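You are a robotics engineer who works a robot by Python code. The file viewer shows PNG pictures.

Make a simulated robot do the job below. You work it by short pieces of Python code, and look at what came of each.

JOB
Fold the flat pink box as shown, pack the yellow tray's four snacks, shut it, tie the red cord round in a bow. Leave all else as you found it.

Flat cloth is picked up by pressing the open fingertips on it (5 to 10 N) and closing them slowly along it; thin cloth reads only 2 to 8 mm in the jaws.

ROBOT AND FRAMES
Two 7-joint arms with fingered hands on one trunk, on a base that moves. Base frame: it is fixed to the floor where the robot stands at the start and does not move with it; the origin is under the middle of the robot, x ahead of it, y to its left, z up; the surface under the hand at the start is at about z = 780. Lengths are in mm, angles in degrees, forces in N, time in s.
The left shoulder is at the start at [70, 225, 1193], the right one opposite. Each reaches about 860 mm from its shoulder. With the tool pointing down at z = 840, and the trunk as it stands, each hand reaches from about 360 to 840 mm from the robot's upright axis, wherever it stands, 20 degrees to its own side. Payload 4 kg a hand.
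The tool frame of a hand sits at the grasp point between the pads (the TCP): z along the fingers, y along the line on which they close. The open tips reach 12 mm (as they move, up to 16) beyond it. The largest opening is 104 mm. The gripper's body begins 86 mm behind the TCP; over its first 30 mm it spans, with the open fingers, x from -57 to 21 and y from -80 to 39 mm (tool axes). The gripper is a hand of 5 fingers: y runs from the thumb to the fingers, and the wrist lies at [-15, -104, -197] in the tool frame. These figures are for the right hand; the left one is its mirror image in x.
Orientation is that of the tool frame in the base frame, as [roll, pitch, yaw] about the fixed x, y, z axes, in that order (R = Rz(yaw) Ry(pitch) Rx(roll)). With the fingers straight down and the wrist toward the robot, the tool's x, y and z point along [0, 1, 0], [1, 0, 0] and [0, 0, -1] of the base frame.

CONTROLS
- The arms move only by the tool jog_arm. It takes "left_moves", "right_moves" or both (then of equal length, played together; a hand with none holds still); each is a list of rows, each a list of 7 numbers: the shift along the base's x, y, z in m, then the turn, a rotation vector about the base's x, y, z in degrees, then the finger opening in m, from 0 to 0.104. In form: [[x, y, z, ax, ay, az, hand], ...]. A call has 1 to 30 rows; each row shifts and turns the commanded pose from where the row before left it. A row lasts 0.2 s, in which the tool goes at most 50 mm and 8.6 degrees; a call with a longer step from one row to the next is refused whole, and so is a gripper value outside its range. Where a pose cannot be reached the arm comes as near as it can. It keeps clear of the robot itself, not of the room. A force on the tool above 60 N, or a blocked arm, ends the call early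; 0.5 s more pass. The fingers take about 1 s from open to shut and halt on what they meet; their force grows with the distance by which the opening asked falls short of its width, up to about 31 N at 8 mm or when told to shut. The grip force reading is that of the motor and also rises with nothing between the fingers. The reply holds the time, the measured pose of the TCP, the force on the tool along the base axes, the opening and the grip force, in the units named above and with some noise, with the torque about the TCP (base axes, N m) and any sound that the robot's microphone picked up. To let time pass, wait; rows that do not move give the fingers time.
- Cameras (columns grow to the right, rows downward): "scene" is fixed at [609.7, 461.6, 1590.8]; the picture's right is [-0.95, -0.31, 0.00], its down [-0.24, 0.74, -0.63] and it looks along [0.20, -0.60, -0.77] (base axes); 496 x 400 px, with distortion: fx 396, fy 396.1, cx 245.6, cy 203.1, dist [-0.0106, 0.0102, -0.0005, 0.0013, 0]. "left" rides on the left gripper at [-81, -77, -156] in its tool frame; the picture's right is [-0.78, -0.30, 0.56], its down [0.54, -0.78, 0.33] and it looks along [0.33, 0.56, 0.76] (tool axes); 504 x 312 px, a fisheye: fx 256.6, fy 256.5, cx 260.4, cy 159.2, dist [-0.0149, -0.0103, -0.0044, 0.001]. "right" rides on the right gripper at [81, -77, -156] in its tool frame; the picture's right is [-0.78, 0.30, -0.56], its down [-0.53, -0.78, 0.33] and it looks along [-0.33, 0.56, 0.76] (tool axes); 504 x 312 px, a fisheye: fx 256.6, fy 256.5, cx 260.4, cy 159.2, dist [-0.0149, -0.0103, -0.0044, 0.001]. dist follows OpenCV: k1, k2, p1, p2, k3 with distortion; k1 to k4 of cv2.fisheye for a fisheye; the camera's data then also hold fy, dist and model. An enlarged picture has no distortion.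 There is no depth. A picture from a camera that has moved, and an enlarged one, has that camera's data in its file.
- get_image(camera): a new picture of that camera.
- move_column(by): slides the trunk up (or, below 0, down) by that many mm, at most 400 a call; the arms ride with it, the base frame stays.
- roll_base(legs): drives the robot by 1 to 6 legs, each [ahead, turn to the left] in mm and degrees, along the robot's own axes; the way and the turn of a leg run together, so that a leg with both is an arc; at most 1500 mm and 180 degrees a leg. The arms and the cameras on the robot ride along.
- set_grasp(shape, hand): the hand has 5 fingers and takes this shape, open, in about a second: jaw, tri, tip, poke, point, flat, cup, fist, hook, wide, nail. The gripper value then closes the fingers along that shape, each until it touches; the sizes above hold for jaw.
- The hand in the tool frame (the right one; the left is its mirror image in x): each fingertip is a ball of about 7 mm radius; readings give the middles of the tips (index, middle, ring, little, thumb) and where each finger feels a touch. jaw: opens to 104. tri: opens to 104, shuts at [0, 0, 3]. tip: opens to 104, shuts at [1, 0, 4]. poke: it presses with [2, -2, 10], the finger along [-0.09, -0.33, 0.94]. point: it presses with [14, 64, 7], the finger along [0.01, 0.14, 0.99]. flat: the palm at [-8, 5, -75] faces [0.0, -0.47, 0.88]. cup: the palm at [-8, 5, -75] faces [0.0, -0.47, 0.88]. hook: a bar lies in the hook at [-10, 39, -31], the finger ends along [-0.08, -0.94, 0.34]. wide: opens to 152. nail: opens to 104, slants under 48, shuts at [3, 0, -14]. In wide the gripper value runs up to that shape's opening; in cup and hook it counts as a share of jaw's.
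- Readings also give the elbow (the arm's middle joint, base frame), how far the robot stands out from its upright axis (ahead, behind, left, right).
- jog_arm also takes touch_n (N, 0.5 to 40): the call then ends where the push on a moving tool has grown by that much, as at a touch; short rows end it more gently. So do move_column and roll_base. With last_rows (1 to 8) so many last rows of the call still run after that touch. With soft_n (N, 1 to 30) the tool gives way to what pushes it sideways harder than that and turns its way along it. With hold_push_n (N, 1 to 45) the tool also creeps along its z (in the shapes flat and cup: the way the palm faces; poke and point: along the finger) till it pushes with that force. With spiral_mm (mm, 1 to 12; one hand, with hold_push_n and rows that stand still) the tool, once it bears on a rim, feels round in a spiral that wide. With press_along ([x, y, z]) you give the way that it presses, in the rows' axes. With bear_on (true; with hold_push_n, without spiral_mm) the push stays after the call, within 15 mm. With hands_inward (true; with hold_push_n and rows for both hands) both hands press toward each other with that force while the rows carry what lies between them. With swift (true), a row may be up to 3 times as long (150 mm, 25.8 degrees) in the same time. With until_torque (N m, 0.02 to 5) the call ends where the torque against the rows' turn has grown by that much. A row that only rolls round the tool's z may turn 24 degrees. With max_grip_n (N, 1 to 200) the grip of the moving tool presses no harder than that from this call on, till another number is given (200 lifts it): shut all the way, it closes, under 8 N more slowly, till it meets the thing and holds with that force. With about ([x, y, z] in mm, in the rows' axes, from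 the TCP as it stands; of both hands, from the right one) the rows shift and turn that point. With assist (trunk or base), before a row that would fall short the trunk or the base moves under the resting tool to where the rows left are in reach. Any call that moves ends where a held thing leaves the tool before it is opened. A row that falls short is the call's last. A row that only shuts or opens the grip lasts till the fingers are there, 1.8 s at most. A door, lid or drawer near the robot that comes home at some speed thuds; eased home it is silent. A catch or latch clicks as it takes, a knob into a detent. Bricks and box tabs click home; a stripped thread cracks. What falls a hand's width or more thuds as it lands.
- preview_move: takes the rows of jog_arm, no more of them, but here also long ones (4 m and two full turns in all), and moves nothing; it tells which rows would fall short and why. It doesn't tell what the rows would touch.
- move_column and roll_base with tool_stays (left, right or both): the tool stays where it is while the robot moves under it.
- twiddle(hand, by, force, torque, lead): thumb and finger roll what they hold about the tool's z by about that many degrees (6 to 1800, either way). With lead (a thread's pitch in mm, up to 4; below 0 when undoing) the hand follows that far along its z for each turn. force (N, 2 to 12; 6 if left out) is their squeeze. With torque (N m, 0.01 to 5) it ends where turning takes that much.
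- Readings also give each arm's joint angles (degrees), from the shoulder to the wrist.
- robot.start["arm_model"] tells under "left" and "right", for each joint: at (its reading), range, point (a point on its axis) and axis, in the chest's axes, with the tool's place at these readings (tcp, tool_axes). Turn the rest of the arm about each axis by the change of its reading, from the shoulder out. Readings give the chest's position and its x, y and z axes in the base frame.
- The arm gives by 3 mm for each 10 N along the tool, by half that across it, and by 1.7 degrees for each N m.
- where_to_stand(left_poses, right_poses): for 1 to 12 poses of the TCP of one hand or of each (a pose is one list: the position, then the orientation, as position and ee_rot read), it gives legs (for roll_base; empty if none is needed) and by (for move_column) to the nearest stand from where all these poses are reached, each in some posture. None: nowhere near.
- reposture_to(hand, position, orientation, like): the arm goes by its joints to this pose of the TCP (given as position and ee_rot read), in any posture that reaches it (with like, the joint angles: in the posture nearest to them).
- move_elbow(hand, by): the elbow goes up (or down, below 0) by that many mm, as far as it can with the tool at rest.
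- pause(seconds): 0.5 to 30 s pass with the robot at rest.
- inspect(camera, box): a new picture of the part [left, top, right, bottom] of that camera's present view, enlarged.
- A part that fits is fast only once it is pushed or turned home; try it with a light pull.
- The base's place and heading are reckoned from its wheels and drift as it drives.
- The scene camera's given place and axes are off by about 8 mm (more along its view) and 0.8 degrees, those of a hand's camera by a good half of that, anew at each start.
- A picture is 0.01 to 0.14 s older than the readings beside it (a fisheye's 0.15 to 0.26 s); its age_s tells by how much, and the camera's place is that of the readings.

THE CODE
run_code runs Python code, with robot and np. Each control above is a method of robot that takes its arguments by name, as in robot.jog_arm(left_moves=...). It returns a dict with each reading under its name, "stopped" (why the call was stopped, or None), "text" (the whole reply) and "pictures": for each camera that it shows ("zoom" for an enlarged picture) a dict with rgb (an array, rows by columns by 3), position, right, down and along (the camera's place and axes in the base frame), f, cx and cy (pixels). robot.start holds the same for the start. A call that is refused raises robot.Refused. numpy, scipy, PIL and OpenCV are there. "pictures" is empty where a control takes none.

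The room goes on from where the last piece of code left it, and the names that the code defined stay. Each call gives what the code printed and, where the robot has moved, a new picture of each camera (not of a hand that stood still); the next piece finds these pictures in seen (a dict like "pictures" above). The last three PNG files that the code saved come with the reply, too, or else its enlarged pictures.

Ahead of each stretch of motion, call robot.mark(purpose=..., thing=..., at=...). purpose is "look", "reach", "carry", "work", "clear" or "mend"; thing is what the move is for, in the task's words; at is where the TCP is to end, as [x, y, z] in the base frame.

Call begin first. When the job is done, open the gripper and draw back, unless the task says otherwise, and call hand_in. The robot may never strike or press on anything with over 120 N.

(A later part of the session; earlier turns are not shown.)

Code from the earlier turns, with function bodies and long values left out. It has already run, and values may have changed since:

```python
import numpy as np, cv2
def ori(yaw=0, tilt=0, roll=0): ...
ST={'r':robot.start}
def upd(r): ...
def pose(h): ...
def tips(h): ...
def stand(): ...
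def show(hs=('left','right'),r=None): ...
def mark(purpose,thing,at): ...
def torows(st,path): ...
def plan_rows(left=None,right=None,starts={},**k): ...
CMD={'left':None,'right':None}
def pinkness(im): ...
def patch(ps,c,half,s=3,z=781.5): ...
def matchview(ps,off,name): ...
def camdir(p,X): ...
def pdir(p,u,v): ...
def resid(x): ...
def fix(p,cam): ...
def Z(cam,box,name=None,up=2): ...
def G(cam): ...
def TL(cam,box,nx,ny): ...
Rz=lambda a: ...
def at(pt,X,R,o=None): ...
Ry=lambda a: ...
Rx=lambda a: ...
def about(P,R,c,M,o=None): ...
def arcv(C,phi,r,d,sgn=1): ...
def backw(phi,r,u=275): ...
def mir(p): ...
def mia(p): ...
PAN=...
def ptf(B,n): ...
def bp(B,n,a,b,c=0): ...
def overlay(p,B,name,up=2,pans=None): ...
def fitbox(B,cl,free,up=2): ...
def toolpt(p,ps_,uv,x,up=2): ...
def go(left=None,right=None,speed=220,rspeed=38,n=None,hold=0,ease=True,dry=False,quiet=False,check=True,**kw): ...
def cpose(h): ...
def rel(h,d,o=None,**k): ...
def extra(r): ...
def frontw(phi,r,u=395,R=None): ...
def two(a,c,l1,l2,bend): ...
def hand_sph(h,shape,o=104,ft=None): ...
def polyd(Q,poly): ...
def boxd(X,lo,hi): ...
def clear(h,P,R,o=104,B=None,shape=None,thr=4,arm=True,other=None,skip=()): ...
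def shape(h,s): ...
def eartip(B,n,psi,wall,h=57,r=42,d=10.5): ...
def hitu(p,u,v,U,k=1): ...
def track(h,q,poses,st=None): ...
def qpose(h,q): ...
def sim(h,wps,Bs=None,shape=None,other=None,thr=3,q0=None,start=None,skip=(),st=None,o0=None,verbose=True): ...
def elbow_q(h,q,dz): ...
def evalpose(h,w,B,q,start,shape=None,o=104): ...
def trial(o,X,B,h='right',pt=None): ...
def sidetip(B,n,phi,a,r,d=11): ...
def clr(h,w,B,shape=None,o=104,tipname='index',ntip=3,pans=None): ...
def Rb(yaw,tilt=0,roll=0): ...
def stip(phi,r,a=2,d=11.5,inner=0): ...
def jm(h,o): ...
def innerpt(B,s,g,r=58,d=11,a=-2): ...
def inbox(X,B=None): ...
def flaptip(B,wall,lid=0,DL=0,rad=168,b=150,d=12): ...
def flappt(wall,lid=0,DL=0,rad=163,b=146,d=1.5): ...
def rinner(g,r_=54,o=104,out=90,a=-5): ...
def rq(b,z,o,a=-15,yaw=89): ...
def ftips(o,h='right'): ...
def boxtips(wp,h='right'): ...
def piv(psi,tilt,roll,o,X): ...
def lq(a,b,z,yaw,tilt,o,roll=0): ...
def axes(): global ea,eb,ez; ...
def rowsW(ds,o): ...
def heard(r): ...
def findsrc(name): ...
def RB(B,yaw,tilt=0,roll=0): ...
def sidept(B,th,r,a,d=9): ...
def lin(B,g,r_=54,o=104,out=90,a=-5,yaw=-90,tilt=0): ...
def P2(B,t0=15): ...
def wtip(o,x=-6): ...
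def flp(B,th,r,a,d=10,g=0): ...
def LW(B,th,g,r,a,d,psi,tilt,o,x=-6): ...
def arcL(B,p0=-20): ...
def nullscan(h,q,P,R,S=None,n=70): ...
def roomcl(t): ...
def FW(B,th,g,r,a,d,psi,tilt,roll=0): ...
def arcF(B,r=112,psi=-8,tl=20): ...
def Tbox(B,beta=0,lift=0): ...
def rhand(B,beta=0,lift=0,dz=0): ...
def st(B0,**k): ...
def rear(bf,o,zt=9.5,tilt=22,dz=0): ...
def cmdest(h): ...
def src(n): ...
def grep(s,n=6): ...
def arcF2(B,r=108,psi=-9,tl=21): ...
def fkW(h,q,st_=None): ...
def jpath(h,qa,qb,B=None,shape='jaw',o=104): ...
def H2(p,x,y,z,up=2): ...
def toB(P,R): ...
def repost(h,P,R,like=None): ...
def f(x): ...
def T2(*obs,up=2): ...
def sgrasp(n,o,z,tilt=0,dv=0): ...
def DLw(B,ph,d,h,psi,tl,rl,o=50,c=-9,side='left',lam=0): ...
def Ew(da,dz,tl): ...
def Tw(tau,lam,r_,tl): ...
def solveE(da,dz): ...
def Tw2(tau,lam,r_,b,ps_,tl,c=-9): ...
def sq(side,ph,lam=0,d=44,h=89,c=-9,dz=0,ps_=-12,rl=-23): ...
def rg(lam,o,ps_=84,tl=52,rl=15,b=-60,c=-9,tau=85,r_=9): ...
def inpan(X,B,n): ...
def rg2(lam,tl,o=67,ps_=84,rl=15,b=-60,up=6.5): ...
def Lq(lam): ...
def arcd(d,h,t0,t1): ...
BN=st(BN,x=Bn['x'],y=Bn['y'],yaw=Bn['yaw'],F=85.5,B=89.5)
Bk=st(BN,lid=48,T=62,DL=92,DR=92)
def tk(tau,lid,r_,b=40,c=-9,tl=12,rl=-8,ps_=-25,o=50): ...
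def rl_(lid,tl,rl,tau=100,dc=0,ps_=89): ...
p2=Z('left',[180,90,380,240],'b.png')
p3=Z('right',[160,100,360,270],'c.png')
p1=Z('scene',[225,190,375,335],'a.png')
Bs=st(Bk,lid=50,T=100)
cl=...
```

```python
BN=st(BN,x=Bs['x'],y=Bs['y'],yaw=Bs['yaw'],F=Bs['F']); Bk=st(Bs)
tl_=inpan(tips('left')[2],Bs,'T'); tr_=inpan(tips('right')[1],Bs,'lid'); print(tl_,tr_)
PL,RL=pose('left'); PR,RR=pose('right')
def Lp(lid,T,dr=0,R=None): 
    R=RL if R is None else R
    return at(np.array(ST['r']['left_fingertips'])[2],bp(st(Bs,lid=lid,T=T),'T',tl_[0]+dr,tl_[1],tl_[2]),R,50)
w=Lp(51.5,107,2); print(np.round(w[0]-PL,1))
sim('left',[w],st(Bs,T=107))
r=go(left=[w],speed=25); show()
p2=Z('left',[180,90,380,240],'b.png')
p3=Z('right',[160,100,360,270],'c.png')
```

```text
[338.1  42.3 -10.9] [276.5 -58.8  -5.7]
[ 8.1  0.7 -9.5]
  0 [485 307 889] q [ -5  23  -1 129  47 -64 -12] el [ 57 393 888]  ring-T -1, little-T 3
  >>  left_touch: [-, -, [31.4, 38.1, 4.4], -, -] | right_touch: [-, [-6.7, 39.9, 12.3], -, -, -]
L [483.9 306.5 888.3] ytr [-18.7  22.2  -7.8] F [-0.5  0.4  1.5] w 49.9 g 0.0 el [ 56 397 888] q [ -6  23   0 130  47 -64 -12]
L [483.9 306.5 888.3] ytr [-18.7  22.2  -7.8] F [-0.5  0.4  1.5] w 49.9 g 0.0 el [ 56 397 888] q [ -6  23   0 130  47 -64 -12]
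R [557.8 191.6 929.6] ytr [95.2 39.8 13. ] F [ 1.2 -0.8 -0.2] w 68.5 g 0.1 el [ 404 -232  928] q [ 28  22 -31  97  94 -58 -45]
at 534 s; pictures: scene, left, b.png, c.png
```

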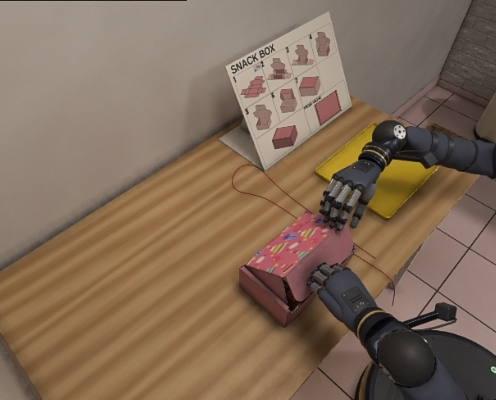

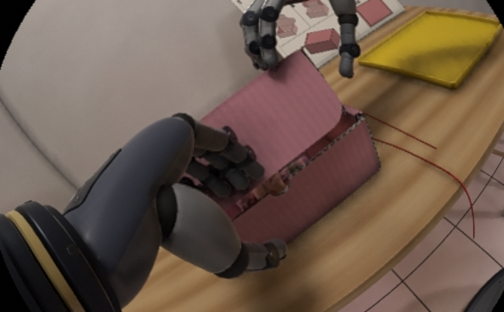

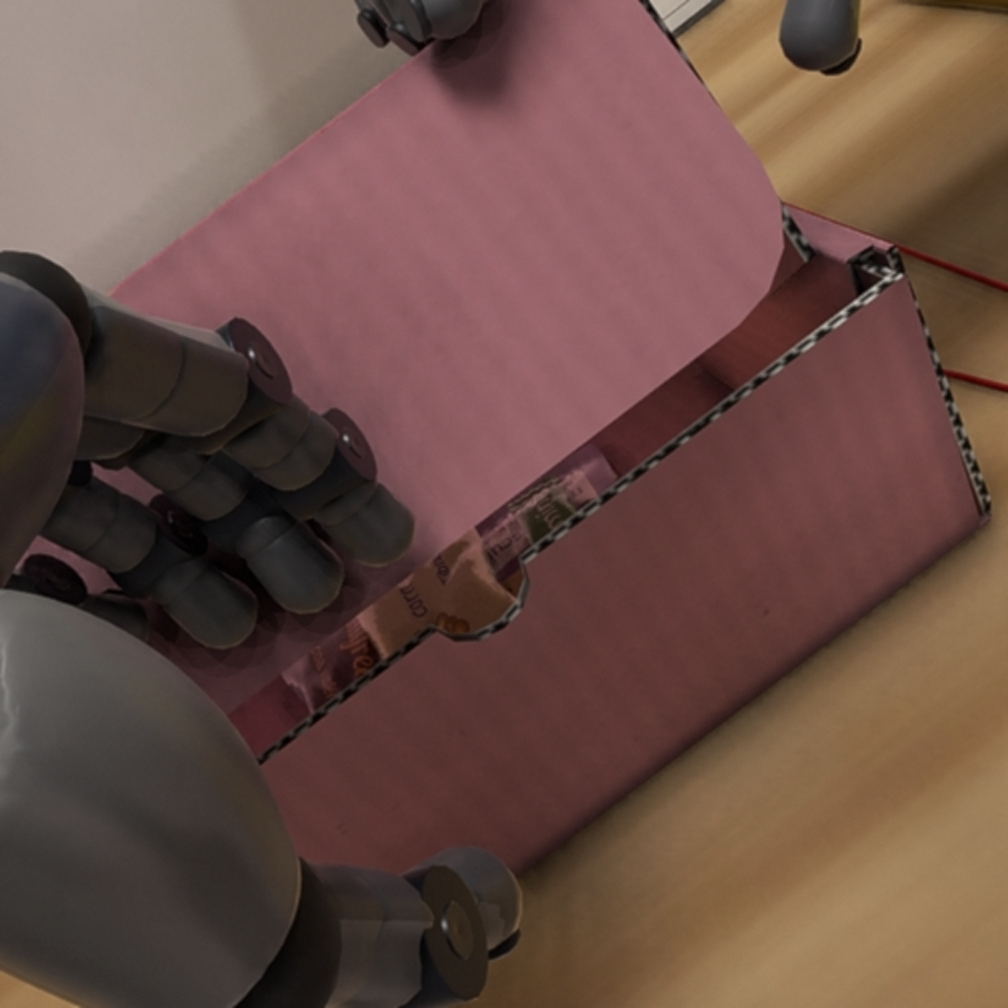

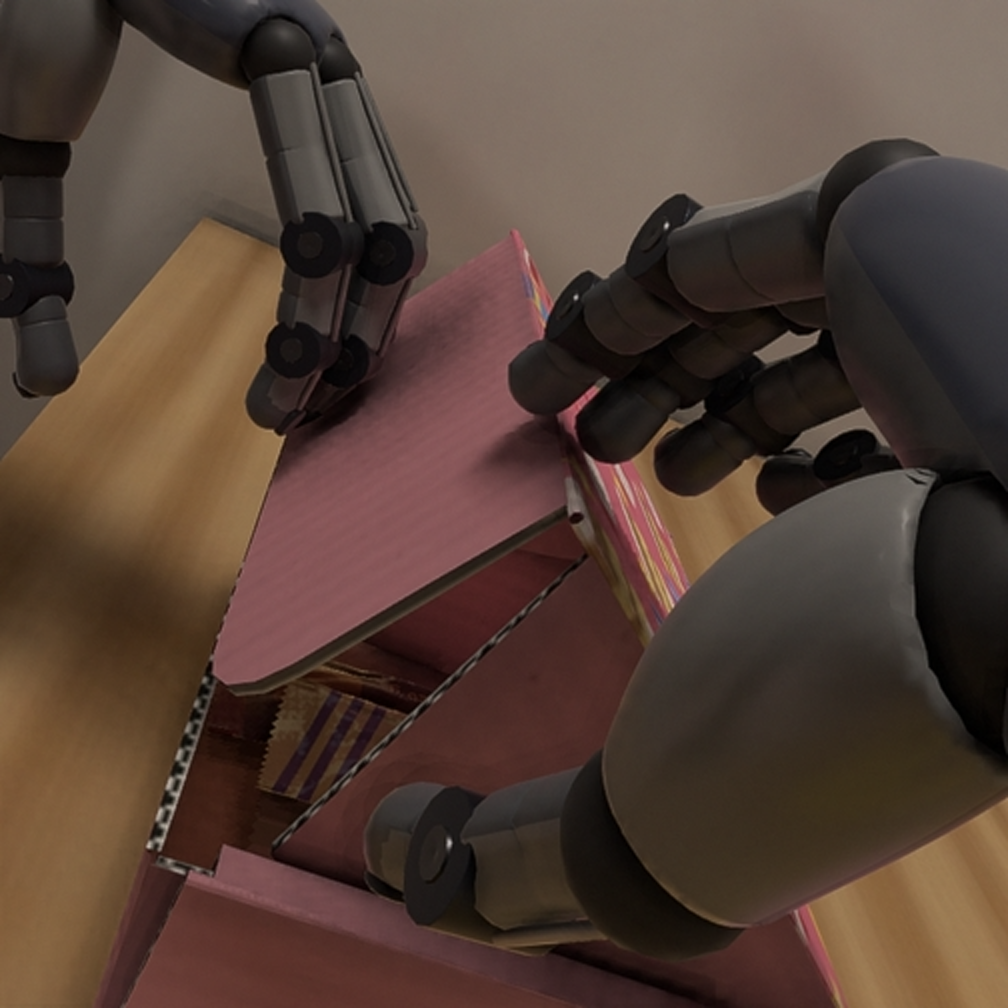

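```python
p1=Z('scene',[225,190,375,335],'a.png')
cl=[(p2,(903,273),'F',(-150.5,-105.3)),(p2,(989,517),'F',(-67.5,-105.3)),(p2,(433,627),'F',(-150.5,11)),(p2,(524,558),'F',(-150.5,-11)),(p2,(738,328),'T',(359.5,-71)),
(p3,(153,852),'F',(-150.5,-105.3)),(p3,(515,230),'lid',(281.5,97)),(p3,(570,512),'T',(281.5,-93)),(p3,(240,692),'T',(353,-87)),(p3,(213,668),'T',(359.5,-71)),(p3,(277,853),'DR',PAN['DR'][3][1])]
print(PAN['DR'][3])
fitbox(Bs,cl[:-1],['x','y','yaw','lid','T'])
for n,ab in [('T',(359.5,0)),('F',(-150.5,0)),('lid',(281.5,0))]: print(n,inbox(bp(Bs,n,*ab),Bs))
print(inbox(tips('left'),Bs)); print(inbox(tips('right'),Bs)); print(inpan(tips('left'),Bs,'T'))
overlay(p1,Bs,'a.png',pans=['T','lid','F','SL','DL'])
```

```text
[(152, -97), (155, -115), (163, -133), (180, -152), (207, -172), (248, -172), (274, -97)]
{'x': 598.2, 'y': 284.6, 'yaw': -0.4, 'lid': 52.6, 'T': 97.4} res [0.9 2.2 0.3 0.5 1.3 2.1 0.7 1.3 2.7 0.5]
T [-74.7  -0.   96.3]
F [-75.6  -0.   82.6]
lid [-35.1  -0.  163.5]
[[ -86.9    7.6  114.8]
 [ -80.4   23.   113.4]
 [ -76.4   39.1  114.3]
 [ -73.3   55.4  123.9]
 [-142.9   29.1   90.4]]
[[ -43.5  -59.6  169.5]
 [ -27.3  -58.3  166.2]
 [ -11.6  -58.   165.7]
 [   5.7  -66.4  171.7]
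 [ -43.9 -123.8  118.4]]
[[349.7   7.6 -19.9]
 [347.7  23.  -13.6]
 [344.9  39.1 -10.6]
 [335.   55.4 -12.8]
 [399.2  29.1 -55.7]]
at 534 s; pictures: a.png
```

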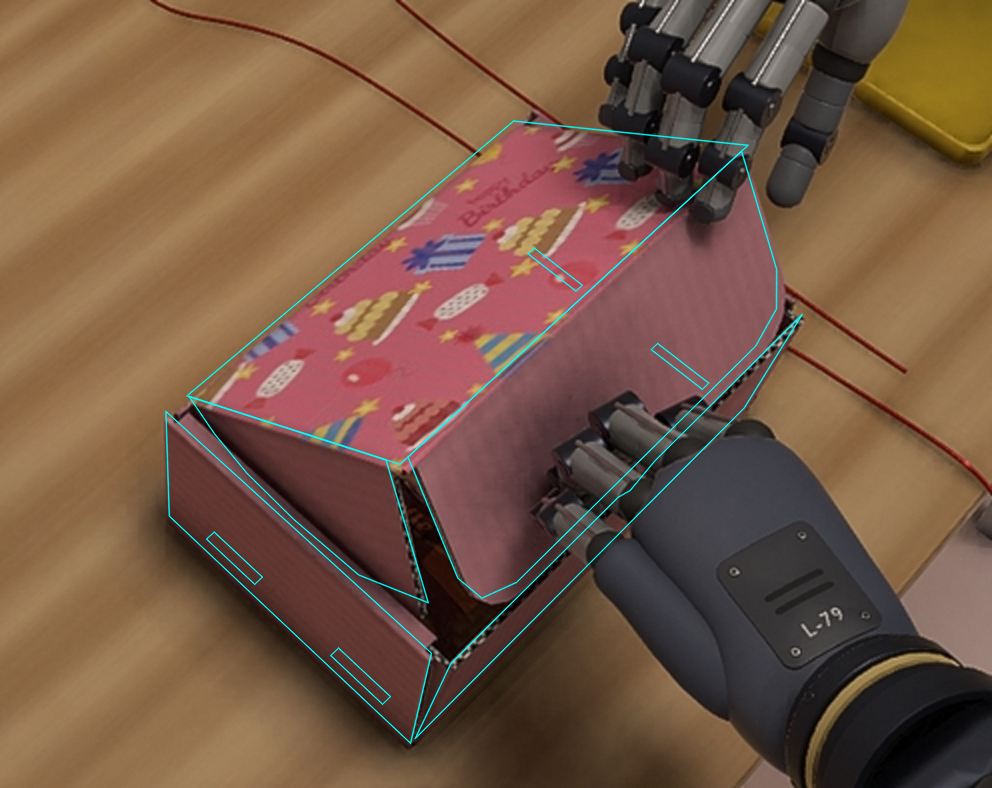

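```python
ft=np.array(ST['r']['left_fingertips'])
def Lq(lid,T,r_,b,yaw,tl,c=-10.6,B=None): 
    B=B or Bs
    return at(ft[2],bp(st(B,lid=lid,T=T),'T',281.5+r_,b,c),ori(yaw,tl,-8),50)
w1=Lq(52.6,97.4,64,2,-14,22); w2=Lq(53,107,65,0,-14,25)
oth=(*pose('right'),67,'jaw')
sim('left',[w1,w2],[Bs,st(Bs,T=107,lid=53)],other=oth)
for w,B_ in((w1,Bs),(w2,st(Bs,T=107,lid=53))): print(inpan(w[0]+ft@w[1].T,B_,'T'))
```

```text
0 [485 266 888] q [ -7  15  -7 134  32 -66  -5] el [ 58 350 874]  middle-T 2, ring-T 0
  1 [494 264 878] q [ -9  15  -7 131  32 -59  -8] el [ 50 342 873]  middle-T 3, ring-T 0
[[349.  -30.3 -17.7]
 [347.7 -14.4 -12.4]
 [345.6   2.  -10.6]
 [336.5  18.5 -13.9]
 [399.2 -13.5 -55. ]]
[[348.6 -32.3 -18. ]
 [348.1 -16.4 -12.7]
 [346.5  -0.  -10.6]
 [337.3  16.7 -12.8]
 [393.9 -16.2 -61.3]]
at 534 s; pictures: none, as the robot has not moved
```

```python
mark('work','tuck flap of the box lid',w2[0])
r=go(left=[w1,w2],speed=35); show()
p2=Z('left',[180,90,380,240],'b.png')
p3=Z('right',[160,100,360,270],'c.png')
```

```text
>>  left_touch: [-, -, [31.0, 38.8, 2.6], -, -] | right_touch: [-, [-6.9, 42.4, 12.5], -, -, -]
L [494.8 263.5 877. ] ytr [-13.7  24.7  -8. ] F [-1.7  0.7  1. ] w 49.9 g 0.1 el [ 53 340 874] q [ -9  14  -7 131  32 -60  -8]
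L [494.8 263.5 877. ] ytr [-13.7  24.7  -8. ] F [-1.7  0.7  1. ] w 49.9 g 0.1 el [ 53 340 874] q [ -9  14  -7 131  32 -60  -8]
R [558.2 191.5 929.8] ytr [95.2 40.  13. ] F [0.7 0.2 1. ] w 69.2 g 0.1 el [ 404 -232  928] q [ 28  22 -31  97  95 -58 -45]
at 537 s; pictures: scene, left, b.png, c.png
```

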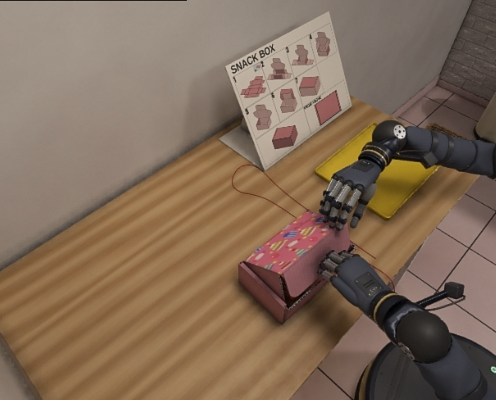

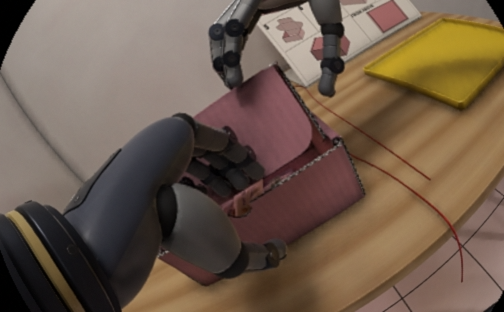

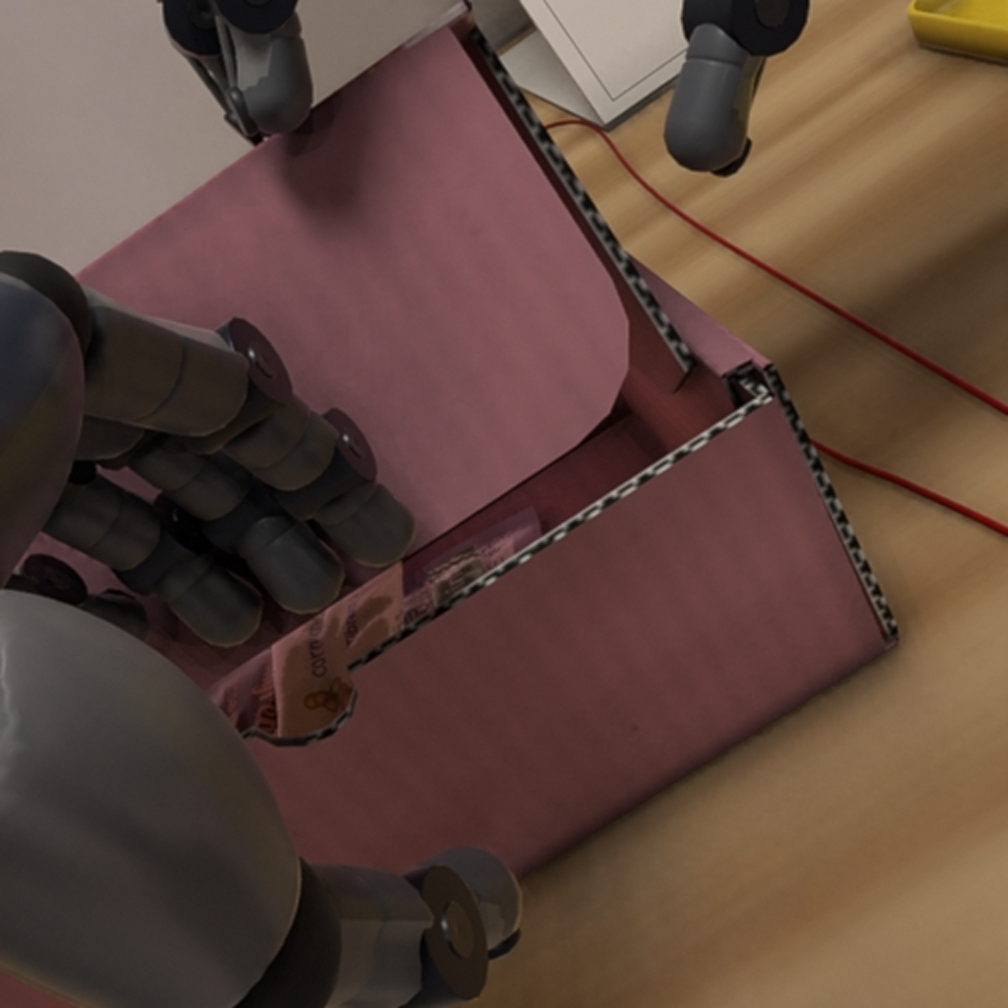

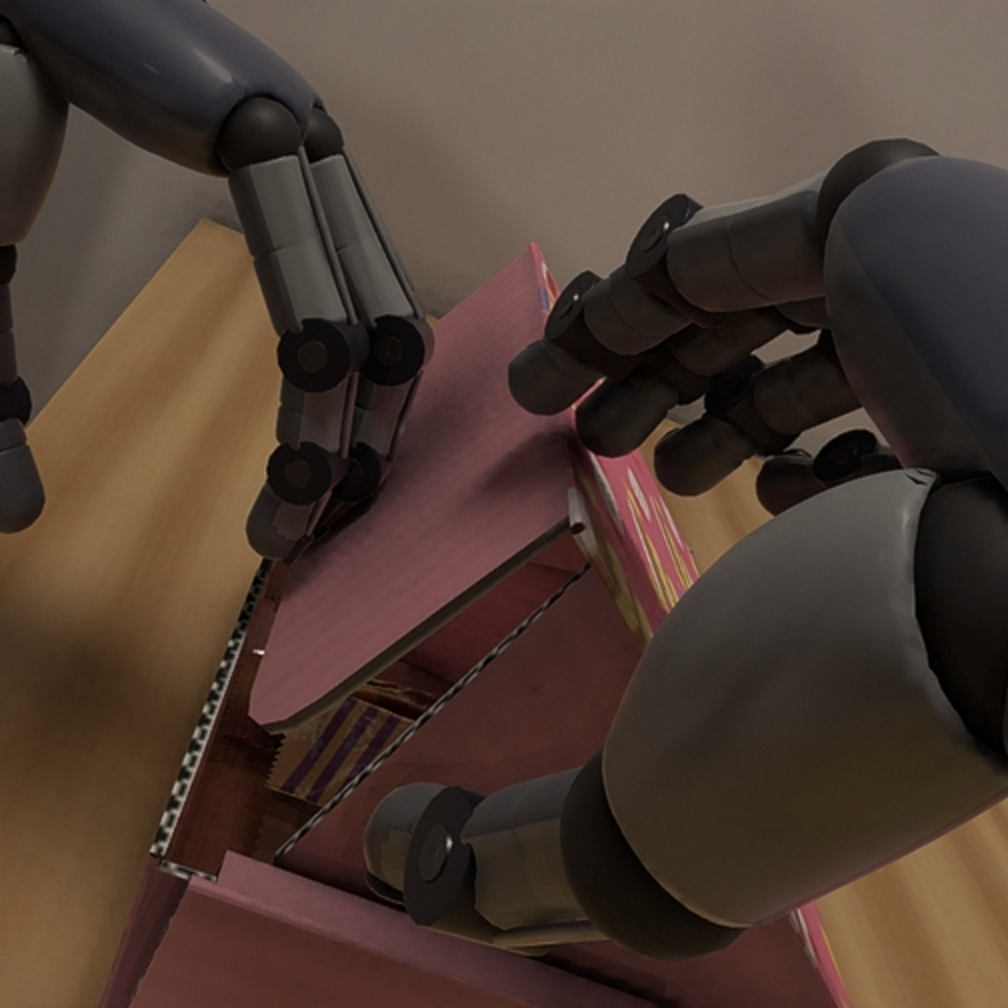

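```python
cl=[(p2,(770,397),'F',(-150.5,-105.3)),(p2,(895,642),'F',(-67.5,-105.3)),(p2,(352,668),'F',(-150.5,-11)),(p2,(575,448),'T',(359.5,-71)),(p2,(620,400),'T',(353,-87)),
(p3,(158,855),'F',(-150.5,-105.3)),(p3,(532,243),'lid',(281.5,97)),(p3,(570,520),'T',(281.5,-93)),(p3,(272,730),'T',(353,-87)),(p3,(250,712),'T',(359.5,-71))]
fitbox(Bs,cl,['x','y','yaw','lid','T'])
for n,ab in [('T',(359.5,0)),('F',(-150.5,0)),('lid',(281.5,0))]: print(n,inbox(bp(Bs,n,*ab),Bs))
print(inbox(tips('left'),Bs)); print(inpan(tips('left'),Bs,'T')); print(inpan(tips('right'),Bs,'lid'))
BN=st(BN,x=Bs['x'],y=Bs['y'],yaw=Bs['yaw'],F=Bs['F']); Bk=st(Bs)
fr=np.array(ST['r']['right_fingertips'])
def Rq(lid,tl,rl,a=273,b=-58,c=-6.5,yaw=93): return at(fr[1],bp(st(Bs,lid=lid),'lid',a,b,c),ori(yaw,tl,rl),67)
S1=st(Bs,lid=58,T=106); S2=st(Bs,lid=64,T=103)
l1=Lq(58,106,58,0,-14,27); l2=Lq(64,103,46,0,-14,28)
r1=Rq(58,38,10,a=275); r2=Rq(64,35,7)
sim('left',[l1,l2],[S1,S2],other=(r2[0],r2[1],67,'jaw')); sim('right',[r1,r2],[S1,S2])
for w,B_ in((l1,S1),(l2,S2)): print(inbox(w[0]+ft@w[1].T,B_))
```

```text
{'x': 603.8, 'y': 282.1, 'yaw': -1.8, 'lid': 53.3, 'T': 102.5} res [1.2 3.7 2.2 1.6 4.3 1.3 1.2 2.4 2.7 0.9]
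T [-68.7  -0.   91.3]
F [-75.6   0.   82.6]
lid [-36.1  -0.  162.2]
[[ -79.8  -32.2  104.9]
 [ -74.7  -16.6  102.2]
 [ -73.3   -0.2  103.8]
 [ -72.4   17.   113.7]
 [-136.9  -17.8   77.9]]
[[ 3.518e+02 -3.220e+01 -1.580e+01]
 [ 3.522e+02 -1.660e+01 -1.000e+01]
 [ 3.501e+02 -2.000e-01 -9.500e+00]
 [ 3.407e+02  1.700e+01 -1.270e+01]
 [ 4.002e+02 -1.780e+01 -5.640e+01]]
[[ 294.9  -58.6    0.6]
 [ 280.5  -56.3   -7.2]
 [ 267.3  -56.2  -15.6]
 [ 257.   -64.2  -30.9]
 [ 263.  -122.5   40.8]]
  0 [499 263 872] q [-10  14  -7 130  33 -56 -10] el [ 46 337 873]  middle-T 2, ring-T 0
  1 [499 263 870] q [-11  14  -7 130  33 -53 -11] el [ 40 336 874]  middle-T 2, ring-T 0
  0 [556 190 918] q [ 26  23 -32  99  91 -55 -45] el [ 398 -236  924]  index-lid 2, middle-lid -4, index-T -1, middle-T 2
  1 [552 189 907] q [ 26  24 -34 100  87 -55 -44] el [ 399 -240  926]  index-lid 0, middle-lid -4, index-T -3
[[ -75.6  -32.6  101.4]
 [ -70.9  -16.5  100.1]
 [ -68.9   -0.   100.8]
 [ -68.5   16.8  110.1]
 [-131.6  -18.3   72.1]]
[[ -76.7  -32.6   99.9]
 [ -72.   -16.5   98.5]
 [ -70.1   -0.    99.2]
 [ -69.9   16.8  108.5]
 [-132.2  -18.6   69.5]]
at 537 s; pictures: none, as the robot has not moved
```

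```python
mark('work','box lid',r2[0])
dz=np.array([0.5,0,-1.0])
r=go(left=[l1,l2],right=[(r1[0]+dz,r1[1],67),(r2[0]+dz,r2[1],67)],speed=22); show()
p2=Z('left',[180,90,380,240],'b.png')
p3=Z('right',[160,100,360,270],'c.png')
```

```text
>>  left_touch: [-, [13.2, 51.8, -2.0], -, -, -] | right_touch: [-, [-6.9, 42.2, 12.2], -, -, -]
L [499.6 262.2 871.8] ytr [-14.1  28.   -8.2] F [-0.6  0.7  0.2] w 50.3 g 0.0 el [ 40 337 872] q [-11  14  -7 130  34 -54 -10]
R [551.9 188.3 906.1] ytr [92.7 35.   6.8] F [0. 0. 2.] w 69.3 g 0.1 el [ 396 -241  924] q [ 26  24 -34 101  86 -55 -44]
L [499.6 262.2 871.8] ytr [-14.1  28.   -8.2] F [-0.6  0.7  0.2] w 50.3 g 0.0 el [ 40 337 872] q [-11  14  -7 130  34 -54 -10]
R [551.9 188.3 906.1] ytr [92.7 35.   6.8] F [0. 0. 2.] w 69.3 g 0.1 el [ 396 -241  924] q [ 26  24 -34 101  86 -55 -44]
at 539 s; pictures: scene, right, left, b.png, c.png
```

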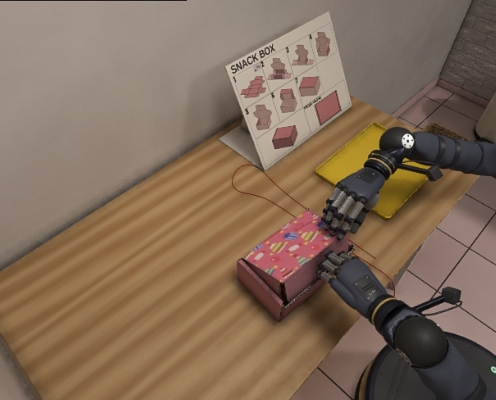

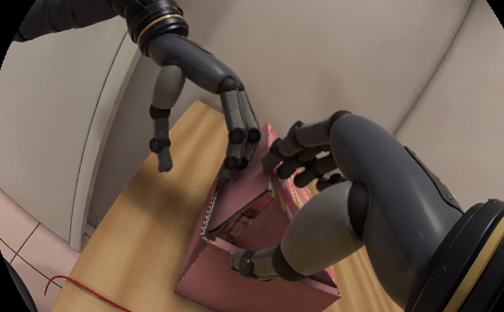

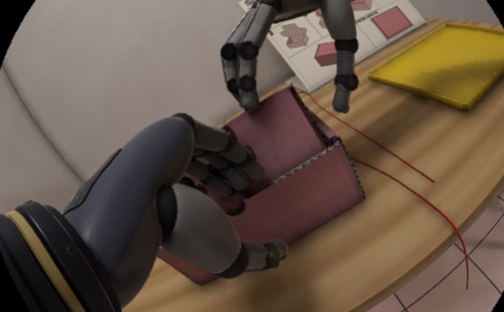

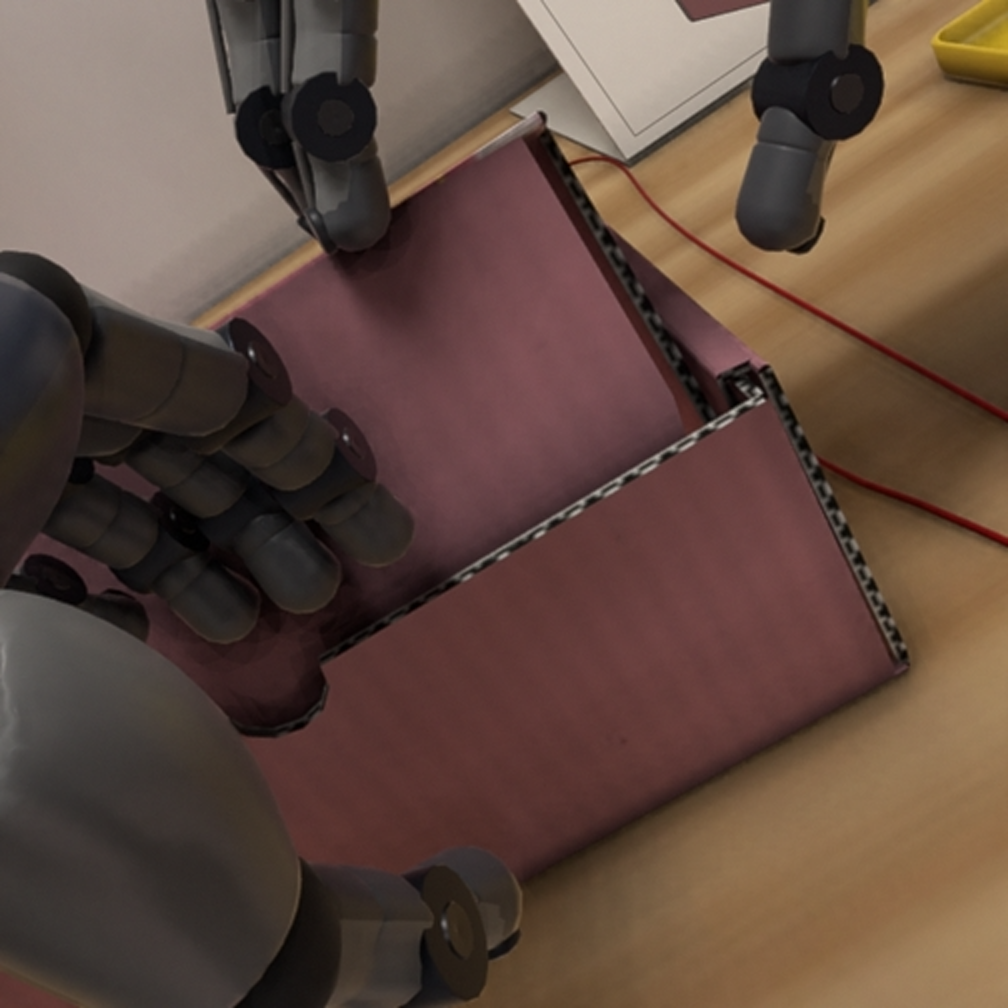

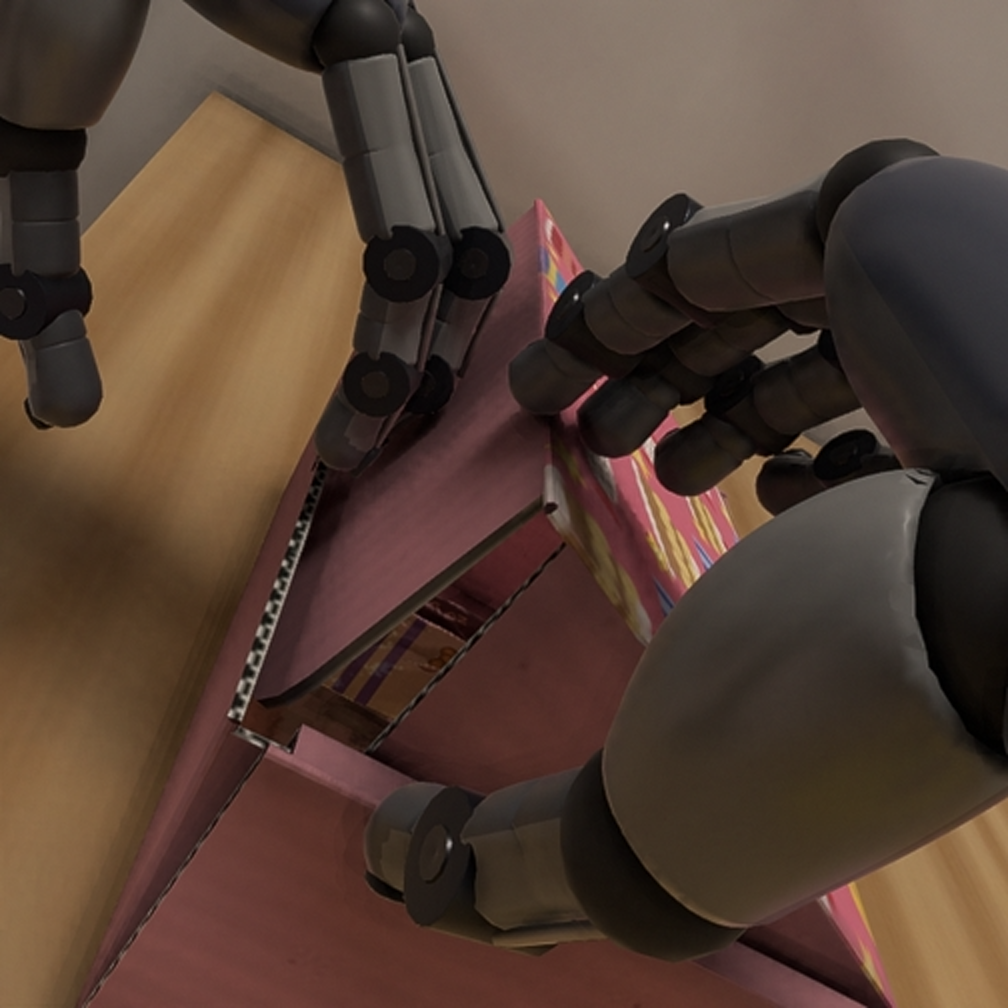

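```python
r3=Rq(76,29,3,a=268); r4=Rq(86,25,0,a=262)
PL,RL=pose('left')
l3=(PL+[-22,8,8],ori(-14,24,-8),50); l4=(np.array([462,330,915.]),ori(-22,18,-5),50)
S3=st(Bs,lid=76,T=95); S4=st(Bs,lid=86,T=88)
sim('left',[l3,l4],[S3,S4],other=(r4[0],r4[1],67,'jaw')); sim('right',[r3,r4],[S3,S4])
mark('work','box lid',r4[0])
r=go(left=[l3,l4],right=[r3,r4],speed=50); show()
p2=Z('left',[180,60,420,240],'b.png')
p3=Z('right',[160,100,360,270],'c.png')
```

```text
0 [478 270 880] q [-11  16  -5 134  34 -61  -8] el [ 37 348 877]  
  1 [462 330 915] q [ -3  30   3 133  54 -72 -11] el [ 60 433 906]  
  0 [548 187 886] q [ 27  25 -37 102  80 -56 -42] el [ 403 -242  929]  index-lid -4, middle-lid -4, ring-lid 3, index-T -4
  1 [551 186 867] q [ 28  25 -40 101  75 -56 -42] el [ 405 -241  930]  index-lid -5, middle-lid -4, ring-lid 1, index-T -1
  >>  right_touch: [[7.5, 37.9, 9.3], [-6.5, 39.8, 11.7], -, -, -]
L [460.2 330.3 912.1] ytr [-21.9  18.2  -4.8] F [-1.  -0.  -0.2] w 49.6 g 0.1 el [ 54 431 906] q [ -4  30   4 133  54 -71 -11]
R [551.3 185.8 867.4] ytr [92.8 25.1 -0.1] F [-0.6 -0.2  3.1] w 68.8 g 0.0 el [ 404 -240  930] q [ 28  25 -40 102  75 -55 -42]
L [460.2 330.3 912.1] ytr [-21.9  18.2  -4.8] F [-1.  -0.  -0.2] w 49.6 g 0.1 el [ 54 431 906] q [ -4  30   4 133  54 -71 -11]
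R [551.3 185.8 867.4] ytr [92.8 25.1 -0.1] F [-0.6 -0.2  3.1] w 68.8 g 0.0 el [ 404 -240  930] q [ 28  25 -40 102  75 -55 -42]
at 541 s; pictures: scene, right, left, b.png, c.png
```

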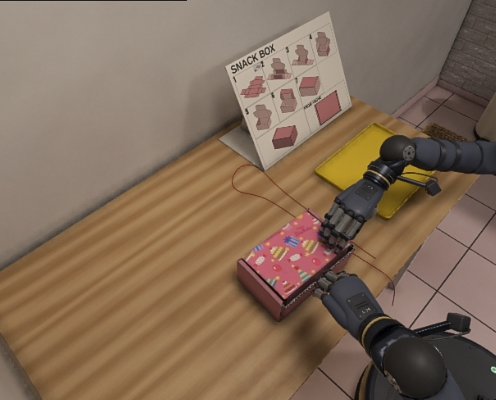

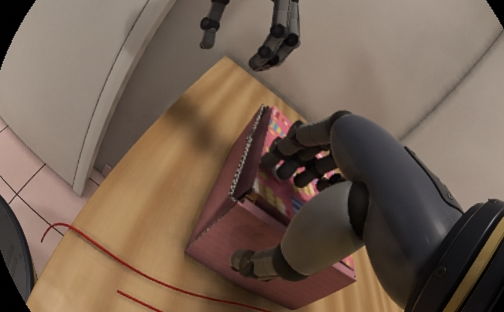

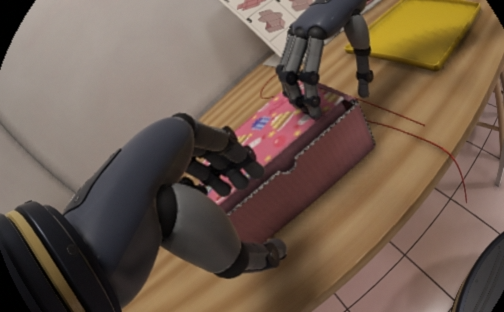

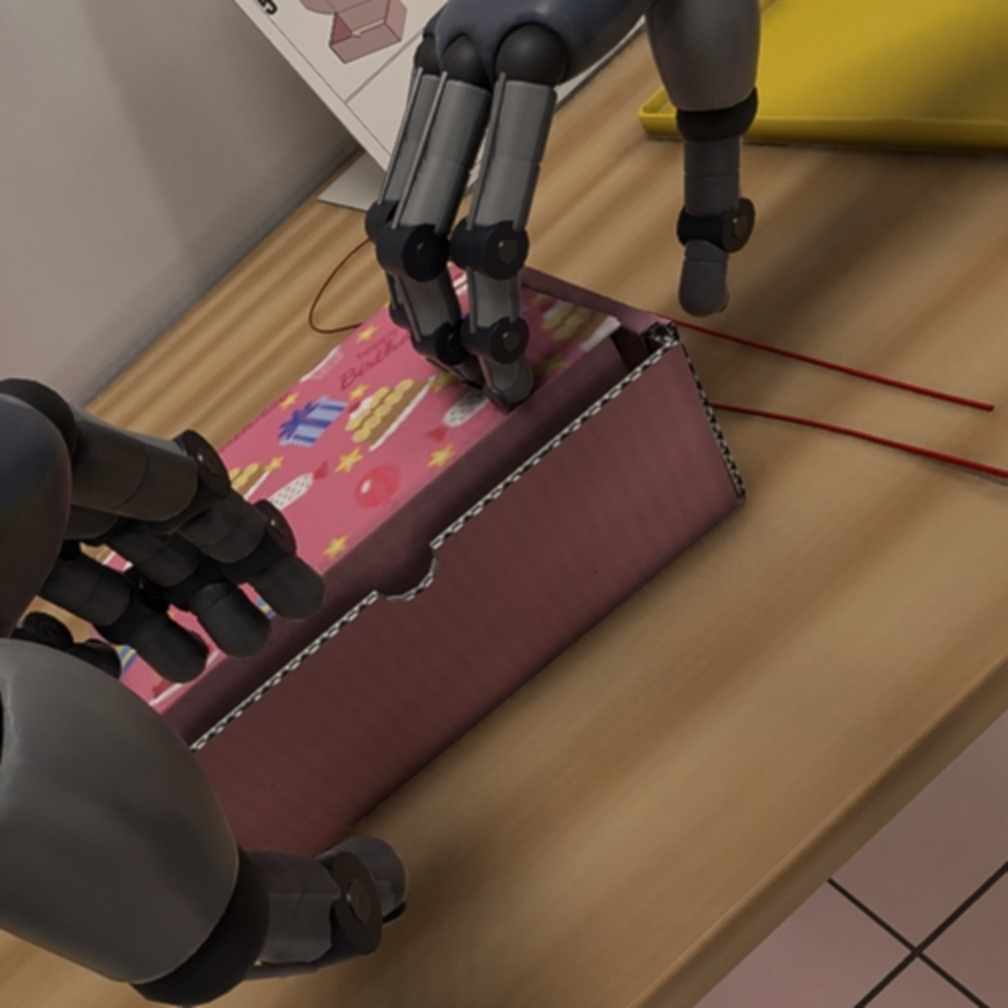

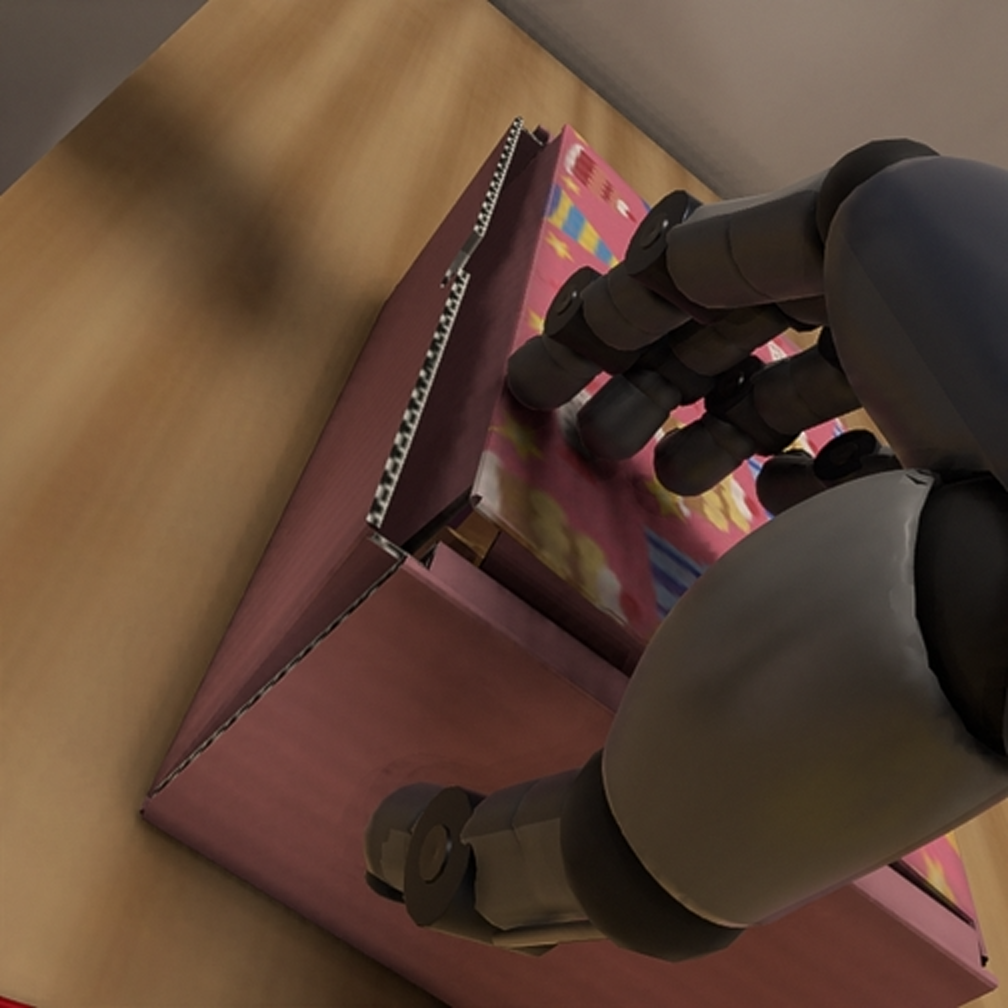

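```python
src('rowsW')
r=upd(robot.jog_arm(right_moves=rowsW([[0,0,-2.5]]*7,67),touch_n=4)); extra(r); CMD['right']=None; show(('right',))
print(inbox(tips('right'),Bs))
p2=Z('left',[220,70,400,220],'b.png')
p3=Z('right',[160,100,360,270],'c.png')
```

```text
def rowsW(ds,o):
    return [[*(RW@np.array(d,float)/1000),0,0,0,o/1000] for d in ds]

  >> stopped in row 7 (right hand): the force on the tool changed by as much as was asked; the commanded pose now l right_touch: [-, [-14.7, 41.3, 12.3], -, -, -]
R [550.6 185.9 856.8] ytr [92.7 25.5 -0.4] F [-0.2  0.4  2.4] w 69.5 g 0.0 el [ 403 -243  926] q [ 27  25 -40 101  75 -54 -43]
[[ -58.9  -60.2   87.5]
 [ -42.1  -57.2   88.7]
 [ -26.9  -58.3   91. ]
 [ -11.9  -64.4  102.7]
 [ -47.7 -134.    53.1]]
at 543 s; pictures: scene, right, b.png, c.png
```

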